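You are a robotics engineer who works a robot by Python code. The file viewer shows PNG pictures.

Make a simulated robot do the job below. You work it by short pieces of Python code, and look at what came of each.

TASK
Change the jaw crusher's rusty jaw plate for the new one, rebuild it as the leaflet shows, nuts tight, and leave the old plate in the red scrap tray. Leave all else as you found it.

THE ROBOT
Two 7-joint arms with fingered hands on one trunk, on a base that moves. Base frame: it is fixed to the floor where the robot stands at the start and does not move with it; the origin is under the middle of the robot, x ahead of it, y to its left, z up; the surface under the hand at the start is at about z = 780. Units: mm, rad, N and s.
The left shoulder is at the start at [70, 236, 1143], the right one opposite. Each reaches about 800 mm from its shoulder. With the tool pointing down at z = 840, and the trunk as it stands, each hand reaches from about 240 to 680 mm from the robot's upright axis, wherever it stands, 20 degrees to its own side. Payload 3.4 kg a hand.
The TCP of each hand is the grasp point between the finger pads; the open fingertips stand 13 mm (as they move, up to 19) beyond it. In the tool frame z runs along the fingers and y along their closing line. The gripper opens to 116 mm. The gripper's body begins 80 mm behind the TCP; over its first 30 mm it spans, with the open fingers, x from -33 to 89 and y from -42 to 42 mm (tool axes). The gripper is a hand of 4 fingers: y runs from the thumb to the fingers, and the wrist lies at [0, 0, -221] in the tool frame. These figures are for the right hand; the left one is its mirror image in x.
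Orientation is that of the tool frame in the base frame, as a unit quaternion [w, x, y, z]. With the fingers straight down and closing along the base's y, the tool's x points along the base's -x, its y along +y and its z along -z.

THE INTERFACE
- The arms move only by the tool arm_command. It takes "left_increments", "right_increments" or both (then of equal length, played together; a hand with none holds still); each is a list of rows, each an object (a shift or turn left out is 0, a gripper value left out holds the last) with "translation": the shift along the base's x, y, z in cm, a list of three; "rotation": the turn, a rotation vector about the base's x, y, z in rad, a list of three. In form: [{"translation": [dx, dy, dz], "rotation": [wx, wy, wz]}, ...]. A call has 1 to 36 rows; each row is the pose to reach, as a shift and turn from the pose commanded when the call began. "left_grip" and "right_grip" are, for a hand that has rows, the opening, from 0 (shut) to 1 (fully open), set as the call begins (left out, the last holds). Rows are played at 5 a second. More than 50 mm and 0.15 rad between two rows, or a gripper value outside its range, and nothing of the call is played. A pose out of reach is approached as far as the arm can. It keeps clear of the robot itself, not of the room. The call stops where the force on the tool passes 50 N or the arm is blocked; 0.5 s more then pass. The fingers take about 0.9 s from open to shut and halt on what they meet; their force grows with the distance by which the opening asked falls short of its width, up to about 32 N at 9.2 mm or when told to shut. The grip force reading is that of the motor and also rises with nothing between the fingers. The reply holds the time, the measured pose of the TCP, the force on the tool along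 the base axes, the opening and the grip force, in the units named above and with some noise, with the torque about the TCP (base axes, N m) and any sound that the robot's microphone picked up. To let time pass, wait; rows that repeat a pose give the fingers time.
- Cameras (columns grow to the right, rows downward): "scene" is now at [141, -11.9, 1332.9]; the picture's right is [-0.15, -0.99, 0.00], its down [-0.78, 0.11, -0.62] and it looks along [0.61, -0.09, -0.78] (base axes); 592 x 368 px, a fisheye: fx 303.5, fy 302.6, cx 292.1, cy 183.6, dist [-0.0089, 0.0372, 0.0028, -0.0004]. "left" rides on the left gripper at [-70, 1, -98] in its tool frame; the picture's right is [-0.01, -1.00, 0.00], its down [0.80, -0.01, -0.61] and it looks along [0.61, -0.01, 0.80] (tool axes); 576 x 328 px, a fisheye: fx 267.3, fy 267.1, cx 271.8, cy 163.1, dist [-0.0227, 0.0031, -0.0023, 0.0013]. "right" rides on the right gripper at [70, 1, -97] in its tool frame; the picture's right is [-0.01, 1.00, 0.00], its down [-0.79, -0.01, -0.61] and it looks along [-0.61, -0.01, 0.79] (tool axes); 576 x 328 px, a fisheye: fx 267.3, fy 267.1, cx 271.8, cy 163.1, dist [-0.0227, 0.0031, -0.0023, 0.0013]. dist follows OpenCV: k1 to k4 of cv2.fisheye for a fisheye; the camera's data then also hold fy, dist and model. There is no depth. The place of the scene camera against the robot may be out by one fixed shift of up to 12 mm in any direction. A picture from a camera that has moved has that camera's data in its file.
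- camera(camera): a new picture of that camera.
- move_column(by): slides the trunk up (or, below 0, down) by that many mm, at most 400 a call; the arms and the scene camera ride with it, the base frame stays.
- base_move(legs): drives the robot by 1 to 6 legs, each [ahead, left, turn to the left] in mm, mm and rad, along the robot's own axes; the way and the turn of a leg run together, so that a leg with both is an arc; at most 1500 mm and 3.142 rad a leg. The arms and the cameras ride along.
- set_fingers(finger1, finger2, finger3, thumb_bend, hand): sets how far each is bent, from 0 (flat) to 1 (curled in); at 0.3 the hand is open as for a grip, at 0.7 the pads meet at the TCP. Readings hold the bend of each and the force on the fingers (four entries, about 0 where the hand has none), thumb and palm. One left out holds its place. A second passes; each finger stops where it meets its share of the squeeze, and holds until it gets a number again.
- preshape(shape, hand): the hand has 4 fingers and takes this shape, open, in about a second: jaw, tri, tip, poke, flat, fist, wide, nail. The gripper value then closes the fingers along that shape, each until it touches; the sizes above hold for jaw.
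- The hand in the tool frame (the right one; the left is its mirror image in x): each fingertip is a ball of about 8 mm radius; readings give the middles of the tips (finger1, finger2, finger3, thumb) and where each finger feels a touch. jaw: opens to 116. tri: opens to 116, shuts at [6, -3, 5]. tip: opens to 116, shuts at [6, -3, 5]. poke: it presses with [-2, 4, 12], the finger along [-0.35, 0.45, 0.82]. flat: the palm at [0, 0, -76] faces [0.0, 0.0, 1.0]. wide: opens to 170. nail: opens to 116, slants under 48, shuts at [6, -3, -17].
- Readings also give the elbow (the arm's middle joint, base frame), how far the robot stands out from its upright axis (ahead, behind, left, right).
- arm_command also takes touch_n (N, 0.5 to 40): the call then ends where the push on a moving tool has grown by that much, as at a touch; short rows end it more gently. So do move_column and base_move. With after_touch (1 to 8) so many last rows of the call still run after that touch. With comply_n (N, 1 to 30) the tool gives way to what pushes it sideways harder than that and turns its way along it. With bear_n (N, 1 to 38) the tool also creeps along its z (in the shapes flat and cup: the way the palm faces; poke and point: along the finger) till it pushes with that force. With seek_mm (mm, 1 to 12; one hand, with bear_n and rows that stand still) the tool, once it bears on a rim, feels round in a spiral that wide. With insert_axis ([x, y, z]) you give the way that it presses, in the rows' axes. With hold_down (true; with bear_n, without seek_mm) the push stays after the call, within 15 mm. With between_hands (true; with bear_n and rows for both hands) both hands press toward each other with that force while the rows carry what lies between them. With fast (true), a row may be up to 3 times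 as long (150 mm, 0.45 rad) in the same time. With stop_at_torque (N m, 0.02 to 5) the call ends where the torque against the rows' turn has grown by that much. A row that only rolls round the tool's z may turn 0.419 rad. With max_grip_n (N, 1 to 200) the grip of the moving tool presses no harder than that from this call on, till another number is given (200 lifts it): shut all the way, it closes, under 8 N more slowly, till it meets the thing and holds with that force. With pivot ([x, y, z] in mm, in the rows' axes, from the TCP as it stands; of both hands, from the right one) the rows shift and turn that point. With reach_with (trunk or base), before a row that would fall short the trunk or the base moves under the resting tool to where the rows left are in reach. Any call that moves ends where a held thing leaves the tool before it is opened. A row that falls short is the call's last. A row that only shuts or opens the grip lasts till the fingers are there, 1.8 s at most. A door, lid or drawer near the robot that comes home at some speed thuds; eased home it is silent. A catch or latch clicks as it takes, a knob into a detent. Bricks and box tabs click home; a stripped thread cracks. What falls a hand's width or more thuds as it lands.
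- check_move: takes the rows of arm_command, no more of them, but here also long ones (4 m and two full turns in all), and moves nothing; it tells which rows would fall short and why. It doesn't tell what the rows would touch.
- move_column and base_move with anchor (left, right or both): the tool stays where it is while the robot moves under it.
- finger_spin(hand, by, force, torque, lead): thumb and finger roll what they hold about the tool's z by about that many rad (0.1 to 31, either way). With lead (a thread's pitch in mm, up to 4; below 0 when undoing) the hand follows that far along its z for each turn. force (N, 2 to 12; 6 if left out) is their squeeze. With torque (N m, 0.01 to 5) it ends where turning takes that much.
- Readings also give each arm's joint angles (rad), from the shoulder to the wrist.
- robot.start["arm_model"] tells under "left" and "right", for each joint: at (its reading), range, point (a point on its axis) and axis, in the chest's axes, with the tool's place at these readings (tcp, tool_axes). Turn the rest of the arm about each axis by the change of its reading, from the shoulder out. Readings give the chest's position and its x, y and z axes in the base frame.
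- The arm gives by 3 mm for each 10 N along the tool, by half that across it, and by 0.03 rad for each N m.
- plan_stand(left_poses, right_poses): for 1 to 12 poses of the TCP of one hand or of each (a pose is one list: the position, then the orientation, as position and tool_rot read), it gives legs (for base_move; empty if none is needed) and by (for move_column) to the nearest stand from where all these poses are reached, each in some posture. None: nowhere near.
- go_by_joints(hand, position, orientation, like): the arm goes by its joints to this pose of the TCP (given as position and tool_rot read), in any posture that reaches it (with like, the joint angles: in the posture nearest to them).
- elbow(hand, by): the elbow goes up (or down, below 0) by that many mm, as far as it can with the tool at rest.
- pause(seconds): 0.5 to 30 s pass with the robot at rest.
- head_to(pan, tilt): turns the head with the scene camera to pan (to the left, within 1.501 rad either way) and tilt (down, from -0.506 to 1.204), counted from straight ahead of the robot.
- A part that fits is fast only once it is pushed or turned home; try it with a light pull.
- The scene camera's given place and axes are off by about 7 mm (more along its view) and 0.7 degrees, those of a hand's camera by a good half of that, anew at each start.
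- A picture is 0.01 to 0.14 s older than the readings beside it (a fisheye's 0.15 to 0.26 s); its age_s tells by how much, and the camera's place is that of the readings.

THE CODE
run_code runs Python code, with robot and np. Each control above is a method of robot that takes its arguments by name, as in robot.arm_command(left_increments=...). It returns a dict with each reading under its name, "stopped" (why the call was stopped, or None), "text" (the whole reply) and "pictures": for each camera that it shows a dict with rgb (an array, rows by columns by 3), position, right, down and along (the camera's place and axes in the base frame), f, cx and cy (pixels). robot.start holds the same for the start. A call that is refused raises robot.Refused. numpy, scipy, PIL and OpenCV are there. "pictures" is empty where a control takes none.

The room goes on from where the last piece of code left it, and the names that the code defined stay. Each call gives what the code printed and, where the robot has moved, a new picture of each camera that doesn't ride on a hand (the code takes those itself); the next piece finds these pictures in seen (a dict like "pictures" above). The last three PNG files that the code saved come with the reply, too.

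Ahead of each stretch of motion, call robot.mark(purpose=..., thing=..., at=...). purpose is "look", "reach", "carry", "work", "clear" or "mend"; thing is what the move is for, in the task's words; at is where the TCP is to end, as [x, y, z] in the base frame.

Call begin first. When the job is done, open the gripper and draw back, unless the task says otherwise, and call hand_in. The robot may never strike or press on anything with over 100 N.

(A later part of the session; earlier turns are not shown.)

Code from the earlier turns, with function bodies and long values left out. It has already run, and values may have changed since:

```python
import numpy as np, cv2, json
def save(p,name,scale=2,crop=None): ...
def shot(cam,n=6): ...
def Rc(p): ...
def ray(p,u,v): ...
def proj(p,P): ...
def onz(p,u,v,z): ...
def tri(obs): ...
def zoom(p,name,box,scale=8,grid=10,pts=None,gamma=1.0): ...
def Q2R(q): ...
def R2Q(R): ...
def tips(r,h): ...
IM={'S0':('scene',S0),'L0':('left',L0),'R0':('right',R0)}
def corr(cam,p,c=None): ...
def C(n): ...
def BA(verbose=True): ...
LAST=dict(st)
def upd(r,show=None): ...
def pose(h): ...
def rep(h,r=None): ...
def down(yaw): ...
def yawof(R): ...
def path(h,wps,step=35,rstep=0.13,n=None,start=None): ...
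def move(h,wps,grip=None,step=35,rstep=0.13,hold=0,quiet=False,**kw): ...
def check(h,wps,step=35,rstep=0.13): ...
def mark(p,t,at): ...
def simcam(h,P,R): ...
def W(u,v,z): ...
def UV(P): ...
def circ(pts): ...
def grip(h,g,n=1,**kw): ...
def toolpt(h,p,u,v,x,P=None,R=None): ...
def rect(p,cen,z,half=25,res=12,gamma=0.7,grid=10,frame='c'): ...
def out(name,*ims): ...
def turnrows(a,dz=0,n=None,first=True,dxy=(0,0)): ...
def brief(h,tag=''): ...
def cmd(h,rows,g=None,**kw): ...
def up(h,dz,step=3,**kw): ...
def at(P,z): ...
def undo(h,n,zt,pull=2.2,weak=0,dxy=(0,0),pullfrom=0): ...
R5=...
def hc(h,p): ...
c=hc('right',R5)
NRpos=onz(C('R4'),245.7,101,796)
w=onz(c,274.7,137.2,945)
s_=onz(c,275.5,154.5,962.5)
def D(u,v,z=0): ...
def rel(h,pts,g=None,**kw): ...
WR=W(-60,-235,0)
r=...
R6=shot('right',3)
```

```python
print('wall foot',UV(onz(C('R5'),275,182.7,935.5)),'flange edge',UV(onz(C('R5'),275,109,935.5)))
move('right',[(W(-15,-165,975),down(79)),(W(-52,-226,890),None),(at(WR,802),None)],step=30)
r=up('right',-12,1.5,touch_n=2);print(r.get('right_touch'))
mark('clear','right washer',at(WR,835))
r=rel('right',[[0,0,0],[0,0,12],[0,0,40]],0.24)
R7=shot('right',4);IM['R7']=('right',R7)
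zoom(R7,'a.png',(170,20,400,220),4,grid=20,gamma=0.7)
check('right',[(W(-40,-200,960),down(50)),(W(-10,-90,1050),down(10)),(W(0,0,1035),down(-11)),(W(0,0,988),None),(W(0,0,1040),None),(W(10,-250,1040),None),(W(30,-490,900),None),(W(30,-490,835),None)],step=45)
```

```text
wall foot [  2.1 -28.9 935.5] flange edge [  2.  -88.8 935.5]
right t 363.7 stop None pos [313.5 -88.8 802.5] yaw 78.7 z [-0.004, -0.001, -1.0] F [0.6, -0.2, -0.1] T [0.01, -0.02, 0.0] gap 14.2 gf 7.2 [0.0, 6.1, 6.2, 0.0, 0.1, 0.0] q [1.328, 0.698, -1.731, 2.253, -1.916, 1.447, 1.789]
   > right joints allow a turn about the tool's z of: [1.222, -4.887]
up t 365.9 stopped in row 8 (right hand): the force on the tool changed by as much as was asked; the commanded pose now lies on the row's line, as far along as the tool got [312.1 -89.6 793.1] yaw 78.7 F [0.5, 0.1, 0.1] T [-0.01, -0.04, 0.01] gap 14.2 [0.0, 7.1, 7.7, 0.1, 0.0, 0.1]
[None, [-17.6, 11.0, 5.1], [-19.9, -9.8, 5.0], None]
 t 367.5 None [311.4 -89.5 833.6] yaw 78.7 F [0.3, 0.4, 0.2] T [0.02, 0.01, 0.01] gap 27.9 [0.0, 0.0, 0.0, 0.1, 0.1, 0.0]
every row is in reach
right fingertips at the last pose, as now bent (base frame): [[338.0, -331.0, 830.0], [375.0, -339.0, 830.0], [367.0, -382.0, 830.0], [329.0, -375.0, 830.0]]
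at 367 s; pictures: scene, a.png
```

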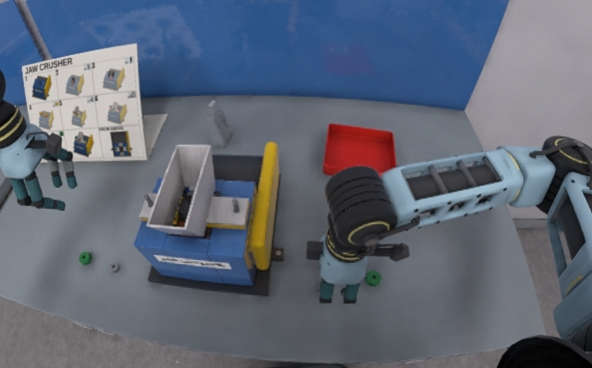

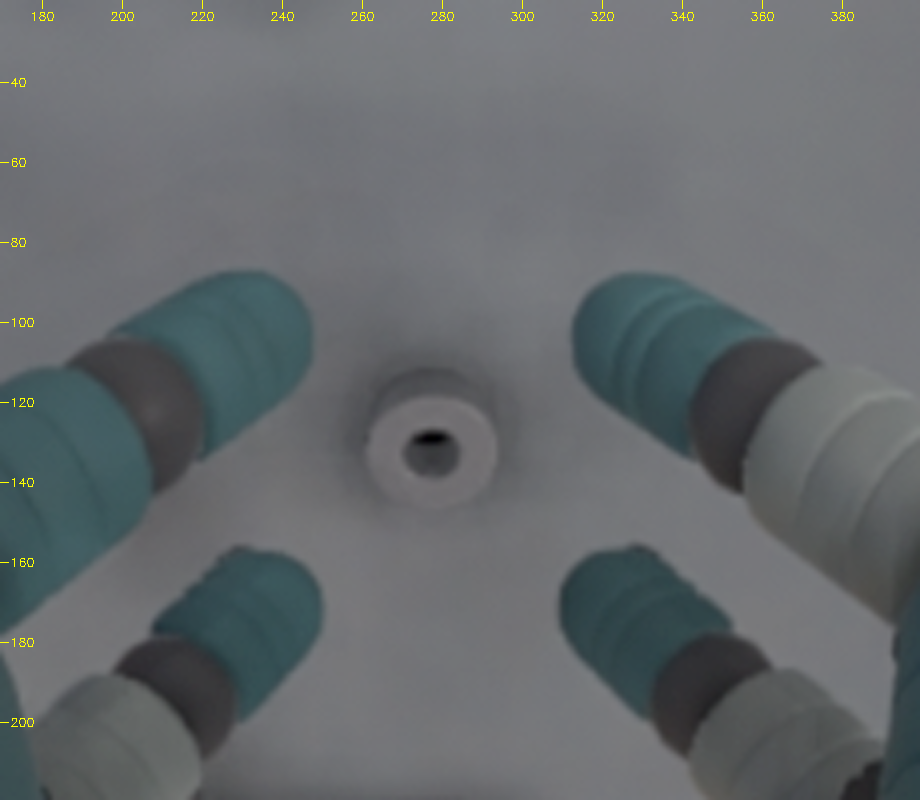

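```python
WRpos=onz(C('R7'),277.3,132.7,789.5);print('washer R',WRpos,UV(WRpos))
check('right',[(W(-40,-200,960),down(105)),(W(-10,-90,1050),down(150)),(W(0,0,1035),down(169)),(W(0,0,988),None),(W(0,0,1040),None),(W(10,-250,1040),None),(W(30,-490,900),None),(W(30,-490,835),None)],step=45)
mark('reach','hopper',W(0,0,988))
r=upd(robot.preshape(shape='jaw',hand='right'))
move('right',[(W(-45,-205,960),down(105)),(W(-10,-90,1055),down(150)),(W(0,0,1035),down(169))],grip=0.66)
R8=shot('right',5);IM['R8']=('right',R8)
zoom(R8,'a.png',(0,0,576,328),2.5,grid=20,pts=proj(C('R8'),[W(u,v,1000) for u in(-75,75) for v in (-29,29)]+[W(0,75,962.5),W(0,-74,962.5)]))
```

```text
washer R [315.4 -71.1 789.5] [ -60.5 -215.9  789.5]
every row is in reach
right fingertips at the last pose, as now bent (base frame): [[367.0, -382.0, 830.0], [329.0, -375.0, 830.0], [338.0, -331.0, 830.0], [375.0, -339.0, 830.0]]
right t 371.6 stop None pos [ 415.8  129.  1034.6] yaw 169.0 z [-0.01, -0.003, -1.0] F [-0.5, 0.2, 0.4] T [0.03, -0.01, -0.01] gap 77.9 gf 0.0 [0.1, 0.0, 0.1, 0.1, 0.1, 0.0] q [1.82, -0.183, -1.436, 1.145, -1.374, 1.752, -0.016]
   > right joints allow a turn about the tool's z of: [3.142, -2.967]
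at 372 s; pictures: scene, a.png
```

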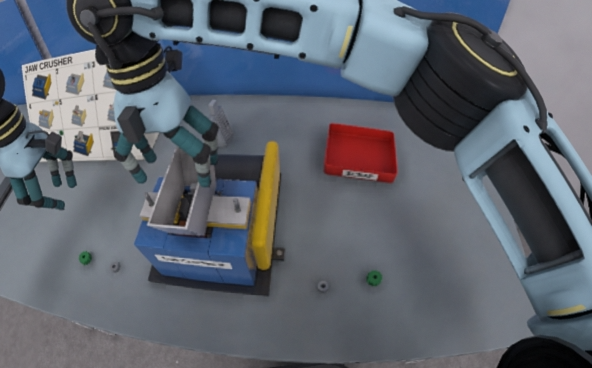

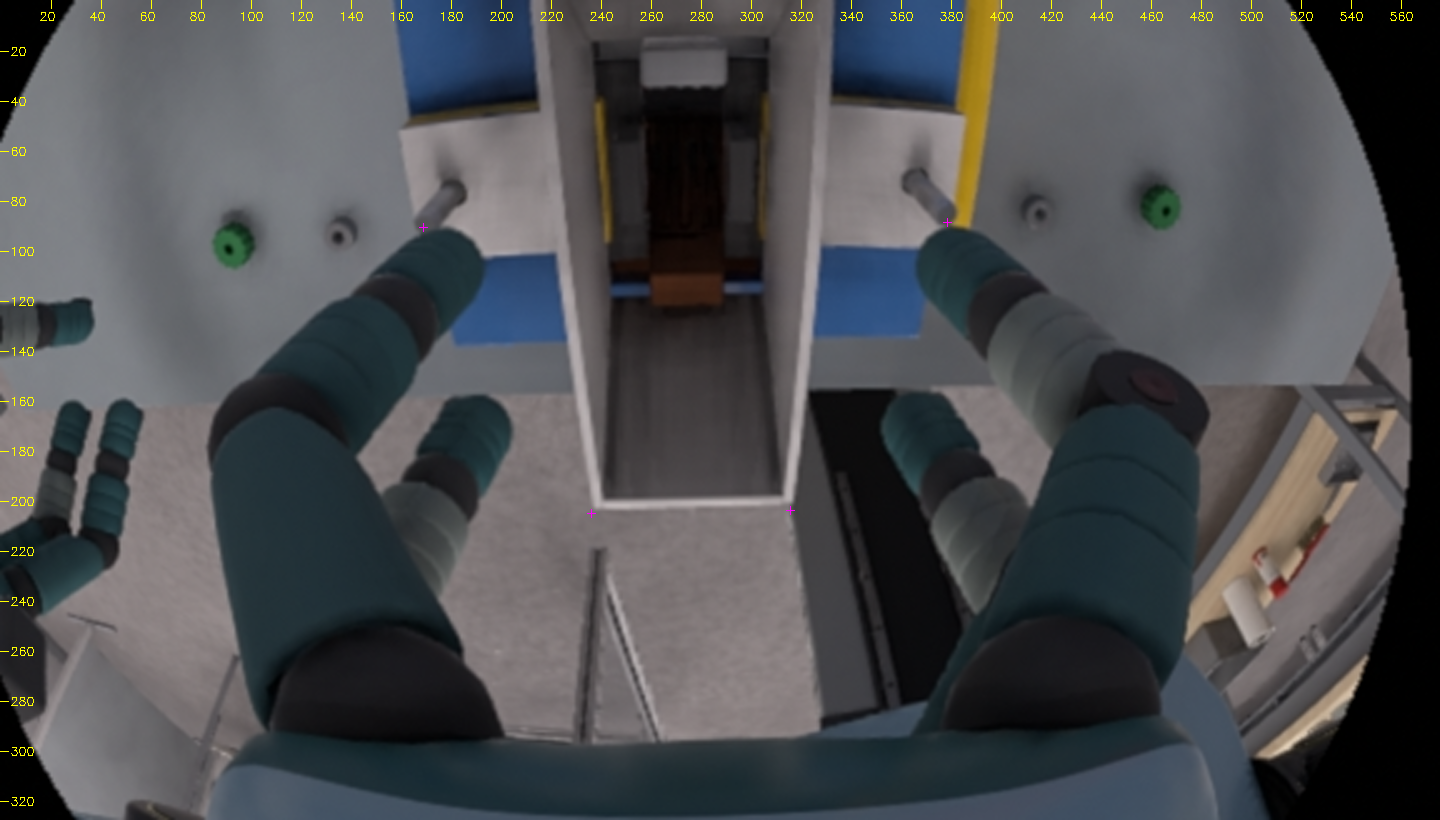

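```python
mark('reach','hopper',W(-12,0,985))
move('right',[(W(-10,0.3,1010),down(169)),(W(-12,0.3,985),None)],step=20,touch_n=6)
r=rel('right',[[0,0,0]]*2,0.35,max_grip_n=22);print(r['right_fingertips'],r.get('right_touch'))
HOP0=pose('right')
R9=shot('right',5);IM['R9']=('right',R9)
mark('carry','hopper',W(18,-490,835))
r=up('right',42,4,touch_n=12)
R10=shot('right',5);IM['R10']=('right',R10)
zoom(R9,'a.png',(90,0,470,220),4,grid=20,gamma=0.8)
zoom(R10,'b.png',(90,0,470,220),4,grid=20,gamma=0.8)
```

```text
right t 374.2 stop None pos [404.1 132.5 984.9] yaw 169.0 z [0.003, 0.006, -1.0] F [-0.4, 0.4, -0.2] T [-0.02, -0.04, 0.02] gap 77.9 gf 0.0 [0.1, 0.1, 0.0, 0.1, 0.0, 0.0] q [1.742, -0.155, -1.501, 1.265, -1.426, 1.655, 0.054]
   > right joints allow a turn about the tool's z of: [2.967, -2.967]
 t 375.6 None [404.2 132.4 984.4] yaw 169.0 F [0.1, 0.1, -0.7] T [-0.09, 0.0, 0.01] gap 51.7 [21.0, 20.1, 19.3, 0.0, 22.2, 0.0]
[[20.1, 34.7, 4.7], [-18.8, 34.8, 4.5], [-18.4, -32.7, 5.0], [19.2, -32.3, 4.4]] [[19.3, 29.4, 5.6], [-19.3, 29.8, 5.4], [-19.3, -28.0, 4.6], [18.6, -28.1, 3.9]]
up t 378.3 None [ 403.1  133.  1027.2] yaw 169.0 F [-0.7, -0.2, -3.0] T [0.0, 0.05, -0.01] gap 51.7 [21.2, 20.2, 19.1, 0.0, 22.2, 0.0]
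at 378 s; pictures: scene, a.png, b.png
```

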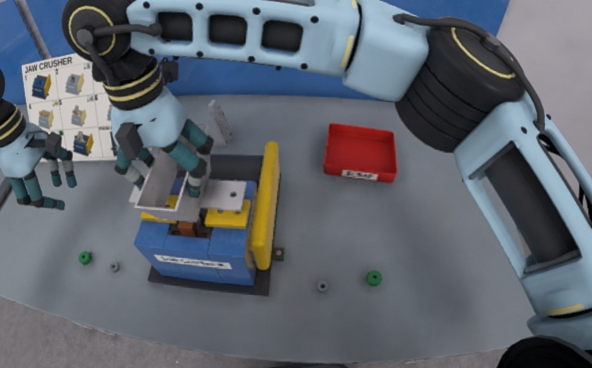

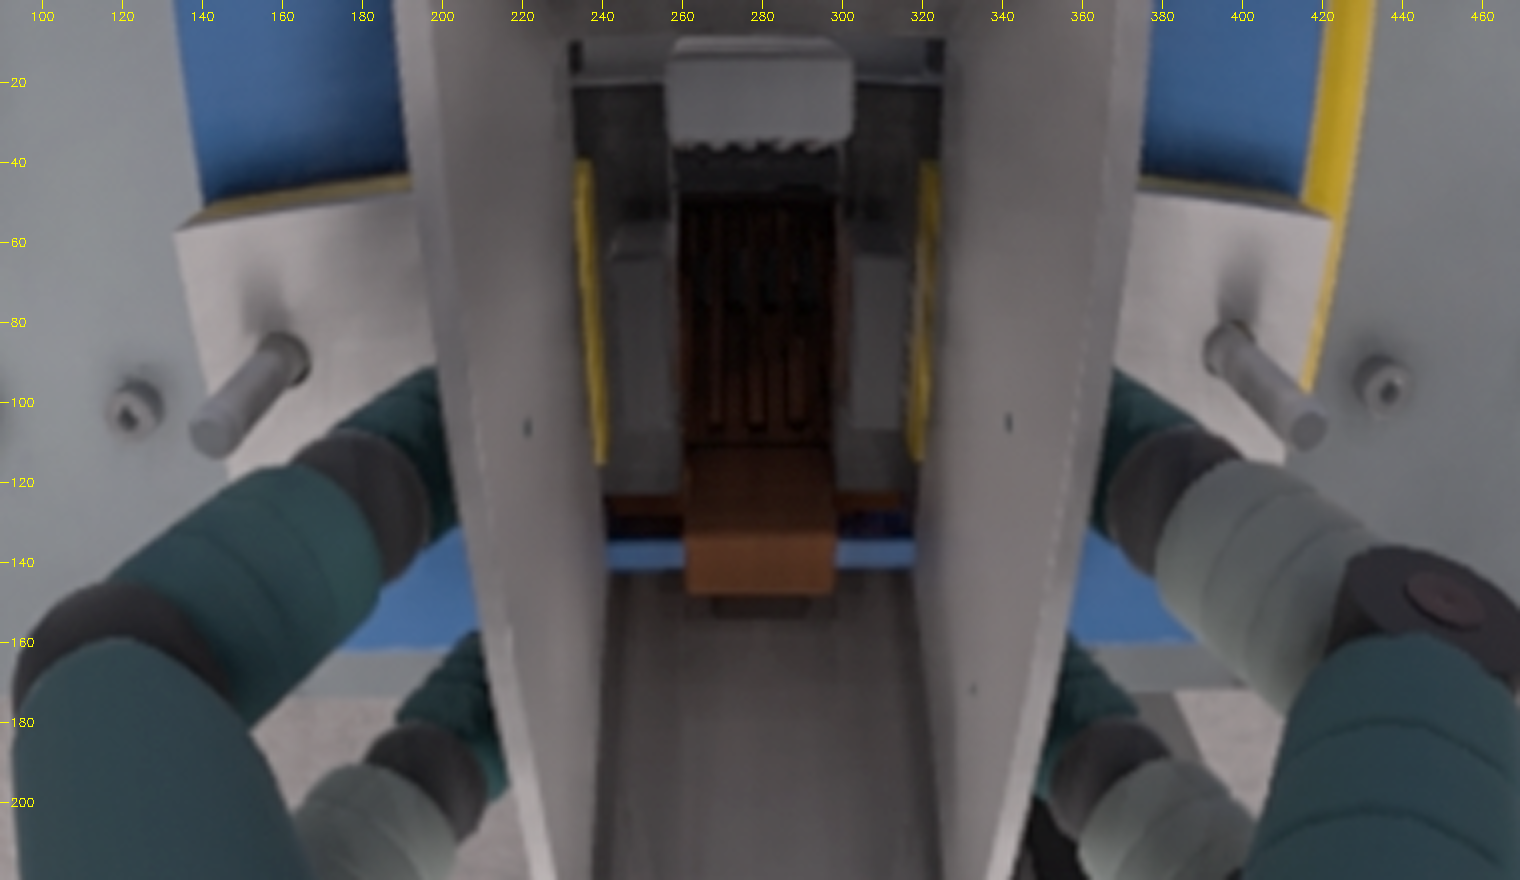

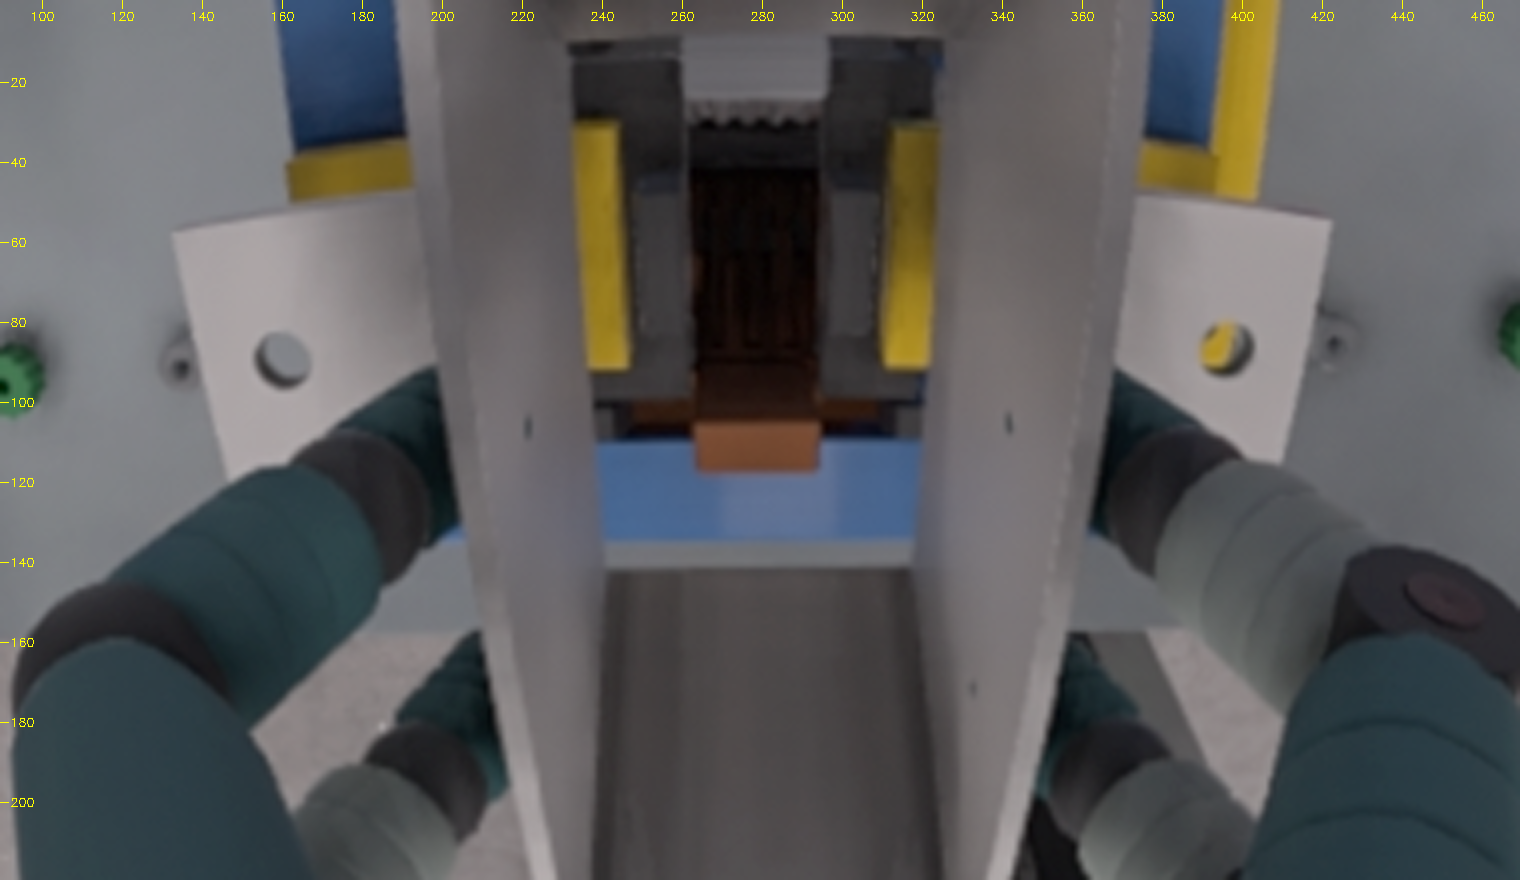

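```python
HT=W(18,-490,0)
move('right',[(W(-10,-60,1040),down(169)),(W(0,-250,1030),None),(W(16,-470,910),None),(at(HT,843),None)],step=38)
r=up('right',-16,2,touch_n=4)
HOP1=pose('right')
mark('clear','hopper',at(HT,890))
r=rel('right',[[0,0,0],[0,0,15],[0,0,50]],0.66)
R11=shot('right',4);IM['R11']=('right',R11)
S20=shot('scene',10);IM['S20']=('scene',S20)
zoom(R11,'a.png',(90,0,470,220),3,grid=20,gamma=0.8)
zoom(S20,'b.png',(125,160,275,270),10,grid=10,gamma=0.7)
```

```text
right t 382.9 stop None pos [ 342.8 -355.9  843.2] yaw 169.1 z [0.008, 0.003, -1.0] F [-0.2, -0.5, -1.9] T [0.02, 0.03, -0.02] gap 51.7 gf 22.1 [21.2, 19.7, 19.4, 0.0, 21.5, 0.0] q [1.278, 1.623, -1.517, 2.25, -1.712, 1.367, -0.738]
   > right joints allow a turn about the tool's z of: [3.665, -2.269]
up t 384.8 stopped in row 7 (right hand): the force on the tool changed by as much as was asked; the commanded pose now lies on the row's line, as far along as the tool got [ 342.8 -355.5  834.1] yaw 169.1 F [0.5, 0.5, -0.6] T [-0.14, 0.04, 0.04] gap 51.7 [21.7, 20.1, 19.6, 0.0, 22.0, 0.1]
 t 386.8 None [ 342.6 -354.6  883.8] yaw 169.0 F [0.2, -0.3, -0.3] T [-0.02, -0.01, -0.02] gap 76.4 [0.0, 0.0, 0.1, 0.0, 0.0, 0.0]
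at 387 s; pictures: scene, a.png, b.png
```

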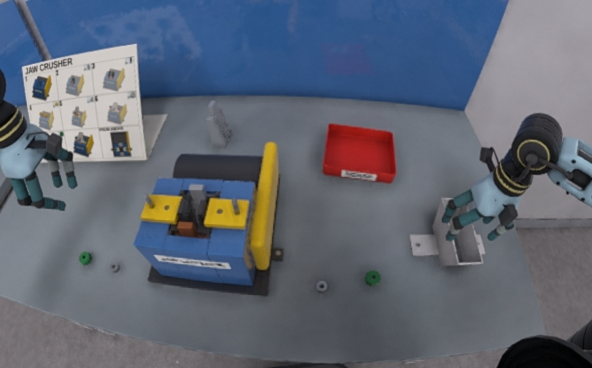

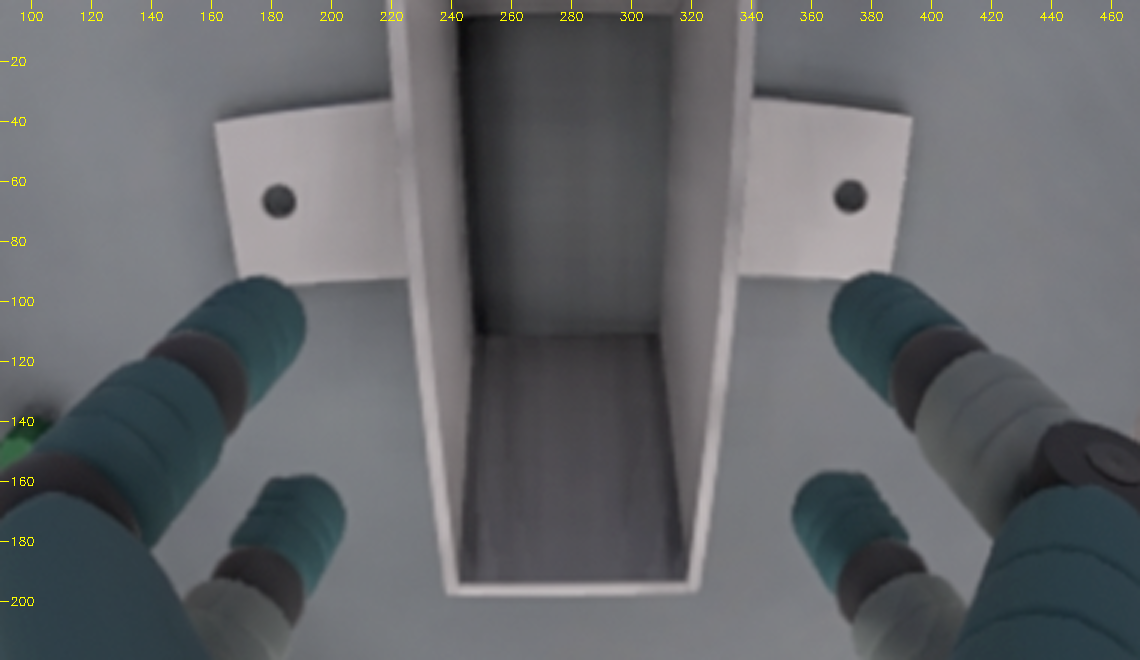

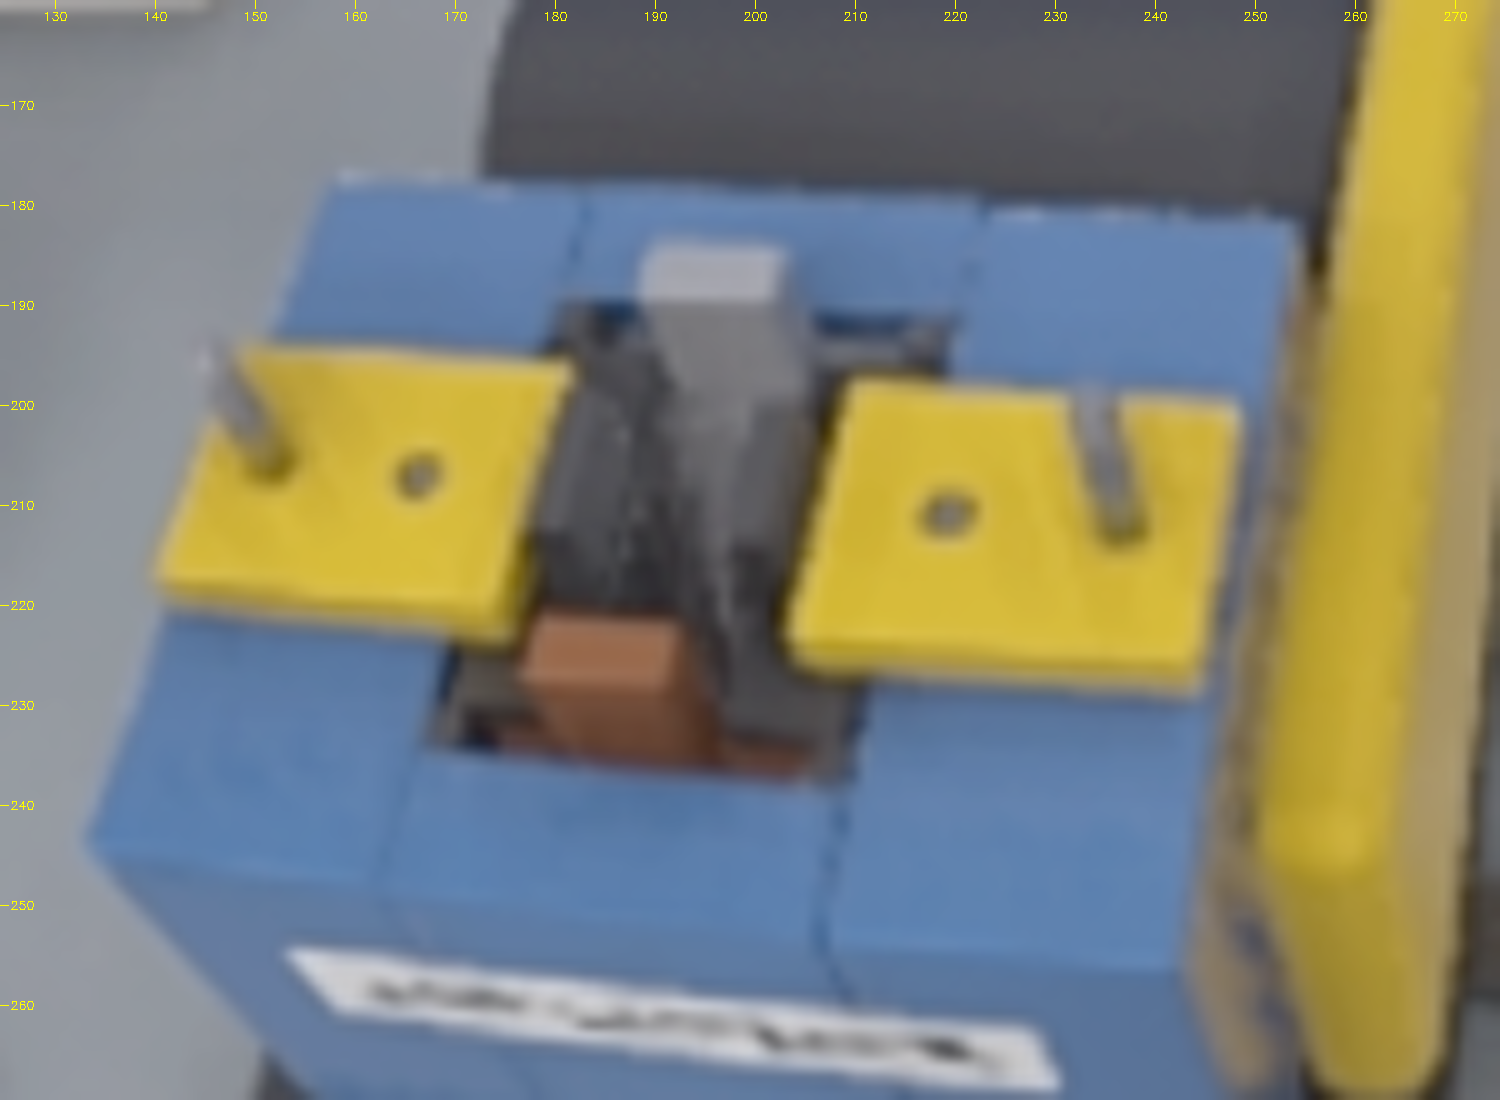

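```python
c=C('S20');print([UV(onz(c,u,v,931)) for u,v in[(209.5,197.5),(248.5,199.8),(244.5,226),(203,223.5),(219,210.8),(236.5,212.5),(148.5,194),(182,196),(174.5,220),(140,217.3),(166.3,207),(151.7,206)]])
mark('reach','right clamp',W(0,-57,934))
move('right',[(W(12,-400,950),down(150)),(W(3,-170,1000),down(100)),(W(0,-57,985),down(79))],grip=0.55)
R12=shot('right',5);IM['R12']=('right',R12)
zoom(R12,'a.png',(170,50,390,240),6,grid=10,gamma=0.8)
out('b.png',rect(hc('right',R12),(0,-40),931,(60,60),8))
```

```text
[array([ 23.2, -24. , 931. ]), array([ 23. , -88.8, 931. ]), array([-24.9, -89.5, 931. ]), array([-25.8, -24.2, 931. ]), array([ -0.9, -45.1, 931. ]), array([ -2. , -73.5, 931. ]), array([ 22.5,  89.2, 931. ]), array([ 22.9,  24.7, 931. ]), array([-23.9,  24.7, 931. ]), array([-25. ,  88.6, 931. ]), array([ -0.9,  46.5, 931. ]), array([ -1.3,  74.2, 931. ])]
right t 390.1 stop None pos [406.   73.1 985.7] yaw 79.0 z [0.004, -0.007, -1.0] F [-0.3, -0.1, -0.3] T [-0.01, -0.01, 0.01] gap 63.4 gf 0.0 [0.0, 0.0, 0.0, 0.1, 0.0, 0.0] q [1.658, 0.052, -1.436, 1.508, -1.496, 1.719, 1.658]
   > right joints allow a turn about the tool's z of: [1.396, -4.538]
at 390 s; pictures: scene, a.png, b.png
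```

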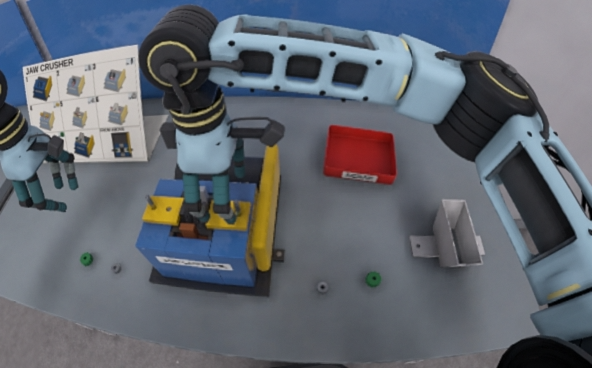

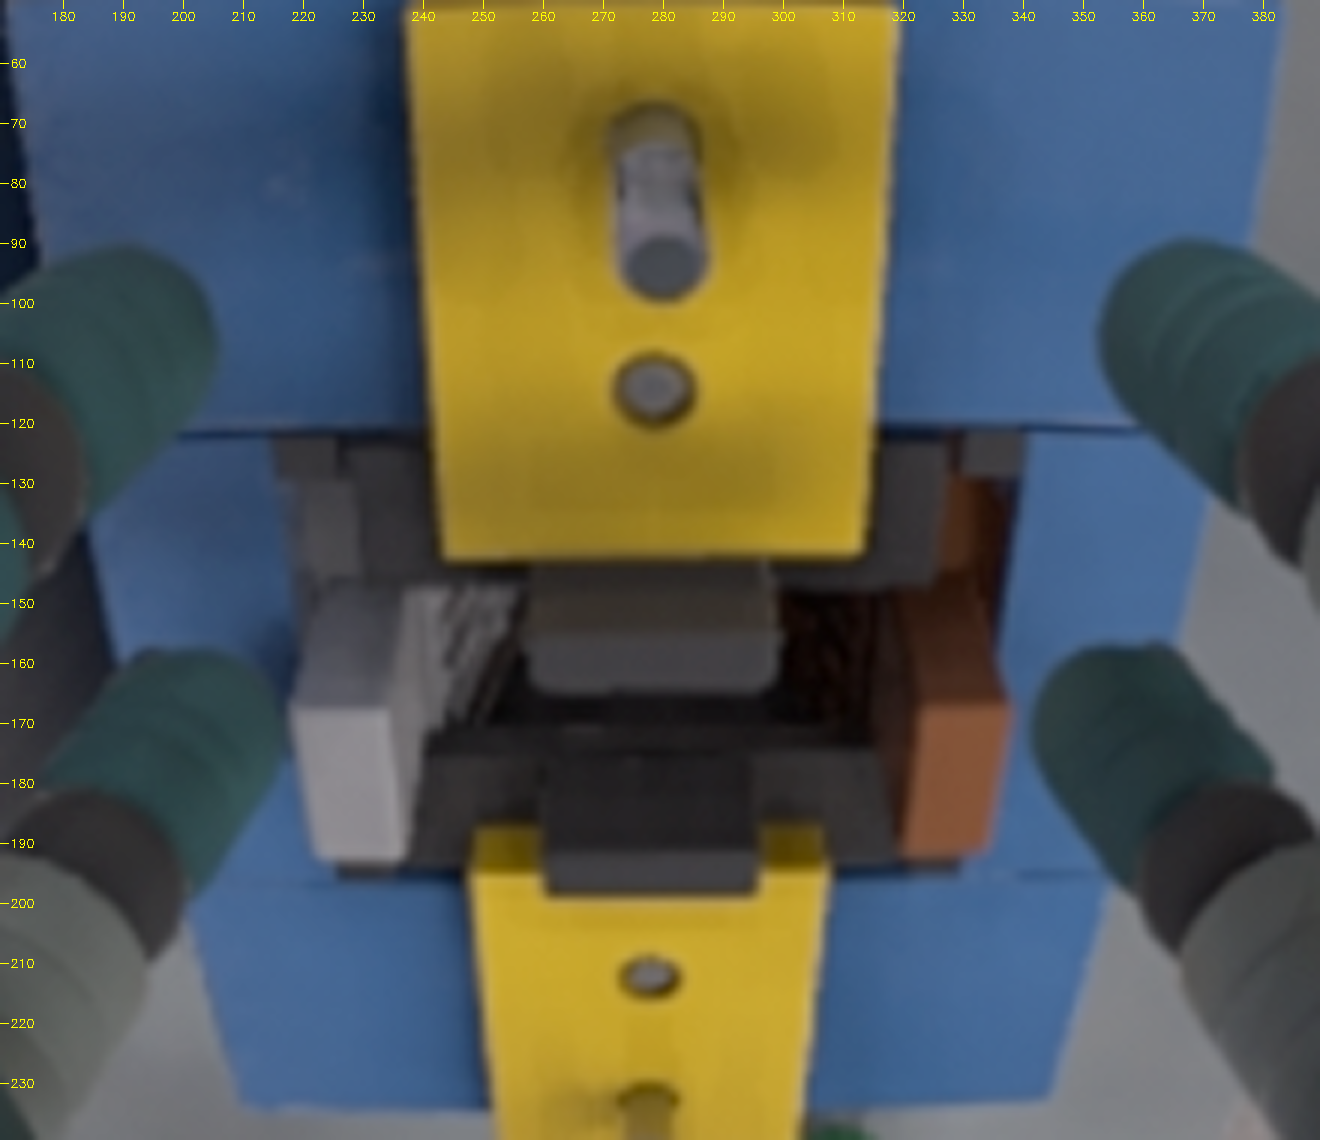

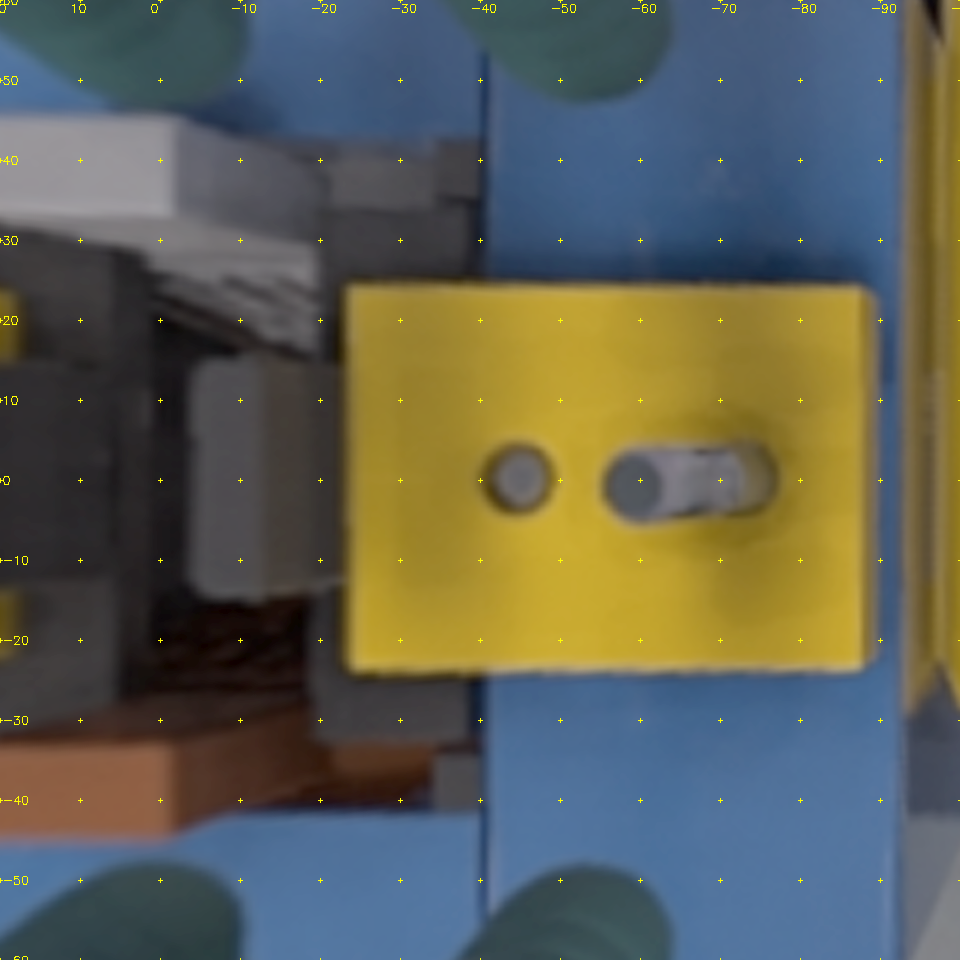

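```python
rel('right',[D(0.2,0.7,-20),D(0.2,1,-38),D(0.2,1,-46)])
r=up('right',-9,1.5,touch_n=2.5)
r=rel('right',[[0,0,0.5]]*2,0.25,max_grip_n=14);print(r['right_fingertips'],r.get('right_touch'))
CR0=pose('right')
R13=shot('right',4);IM['R13']=('right',R13)
CRt=W(50,-225,0)
mark('carry','right clamp',at(CRt,794))
r=rel('right',[[0,0,z] for z in (2,5,9,14,20,28,38,48)],touch_n=10)
R14=shot('right',4);IM['R14']=('right',R14)
zoom(R13,'a.png',(170,40,390,240),4,grid=10,gamma=0.8)
zoom(R14,'b.png',(170,40,390,240),4,grid=10,gamma=0.8)
```

```text
t 392.0 None [406.1  74.5 939.6] yaw 79.0 F [0.4, -0.9, 0.8] T [0.0, 0.06, 0.0] gap 63.4 [0.1, 0.1, 0.0, 0.1, 0.0, 0.0]
up t 393.8 stopped in row 6 (right hand): the force on the tool changed by as much as was asked; the commanded pose now lies on the row's line, as far along as the tool got [404.   73.3 933.4] yaw 79.1 F [0.0, -0.1, -0.6] T [-0.02, 0.0, -0.01] gap 63.3 [0.0, 0.0, 0.1, 0.1, 0.0, 0.0]
 t 394.9 None [404.1  73.2 933.3] yaw 79.1 F [0.4, -0.4, -0.3] T [0.01, 0.03, 0.05] gap 44.2 [11.5, 12.1, 12.2, 0.0, 11.8, 0.1]
[[18.9, 29.3, 3.9], [-19.1, 28.6, 3.9], [-19.0, -29.8, 3.8], [19.2, -29.7, 3.8]] [[18.8, 23.8, 4.8], [-19.4, 23.7, 5.3], [-18.8, -24.4, 4.9], [18.4, -24.4, 3.5]]
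 t 397.5 None [406.1  73.8 981.5] yaw 79.1 F [0.3, -0.2, -2.5] T [-0.03, -0.01, -0.01] gap 44.2 [11.5, 11.5, 11.6, 0.1, 11.7, 0.0]
at 398 s; pictures: scene, a.png, b.png
```

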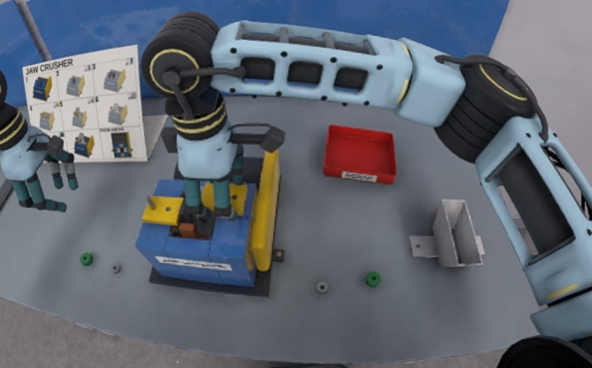

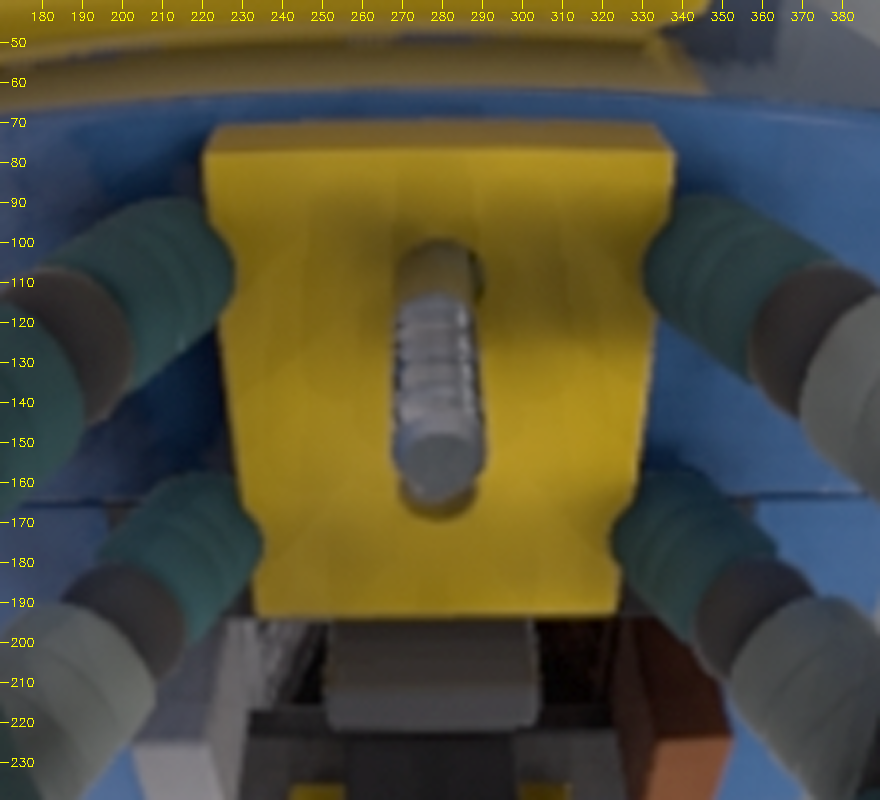

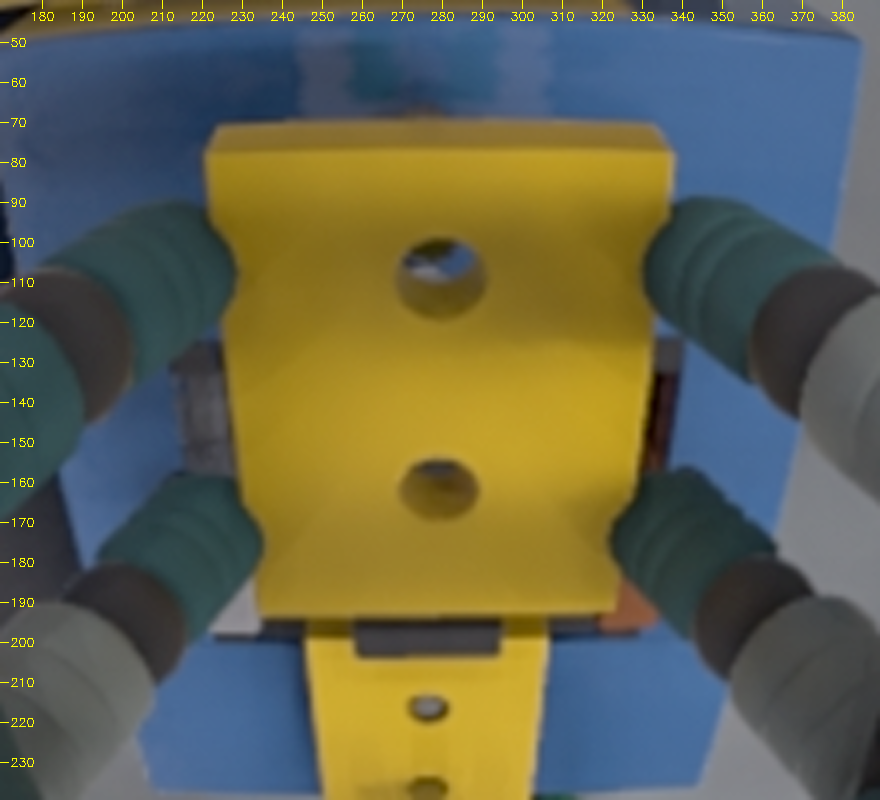

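```python
rr=path('right',[(W(8,-130,985),down(79)),(W(40,-215,920),None),(at(CRt,803),None)],step=30)
ll=path('left',[(W(-15,150,1000),down(-101)),(W(-0.5,62,985),None)],n=len(rr))
r=upd(robot.arm_command(left_increments=ll,right_increments=rr,left_grip=0.55));brief('right');brief('left')
r=up('right',-14,2,touch_n=3)
CR1=pose('right')
mark('clear','right clamp',at(CRt,835))
r=rel('right',[[0,0,0],[0,0,12],[0,0,40]],0.55)
R15=shot('right',4);IM['R15']=('right',R15)
L20=shot('left',5);IM['L20']=('left',L20)
zoom(R15,'a.png',(170,20,390,220),3,grid=20,gamma=0.8)
zoom(L20,'b.png',(170,0,390,200),6,grid=10,gamma=0.8)
out('c.png',rect(hc('left',L20),(0,40),930,(60,60),8))
```

```text
t 400.5 None [ 420.9 -104.9  802.6] yaw 79.0 F [-0.7, 0.1, -2.8] T [0.01, 0.02, -0.01] gap 44.5 [11.5, 11.2, 11.0, 0.0, 11.5, 0.0]
 t 400.5 None [426.1 192.  986.6] yaw -101.0 F [-0.7, 0.9, 0.4] T [0.0, -0.01, -0.01] gap 62.9 [0.0, 0.0, 0.1, 0.0, 0.0, 0.0]
up t 402.4 stopped in row 7 (right hand): the force on the tool changed by as much as was asked; the commanded pose now lies on the row's line, as far along as the tool got [ 421.4 -102.3  793.6] yaw 79.0 F [0.5, 0.0, -1.2] T [0.0, -0.02, 0.01] gap 44.5 [11.7, 11.7, 11.5, 0.1, 11.8, 0.0]
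 t 404.9 None [ 420.7 -100.5  834.1] yaw 79.0 F [0.1, 0.2, -0.3] T [0.0, 0.03, -0.01] gap 64.2 [0.0, 0.0, 0.0, 0.0, 0.0, 0.1]
at 405 s; pictures: scene, a.png, b.png, c.png
```

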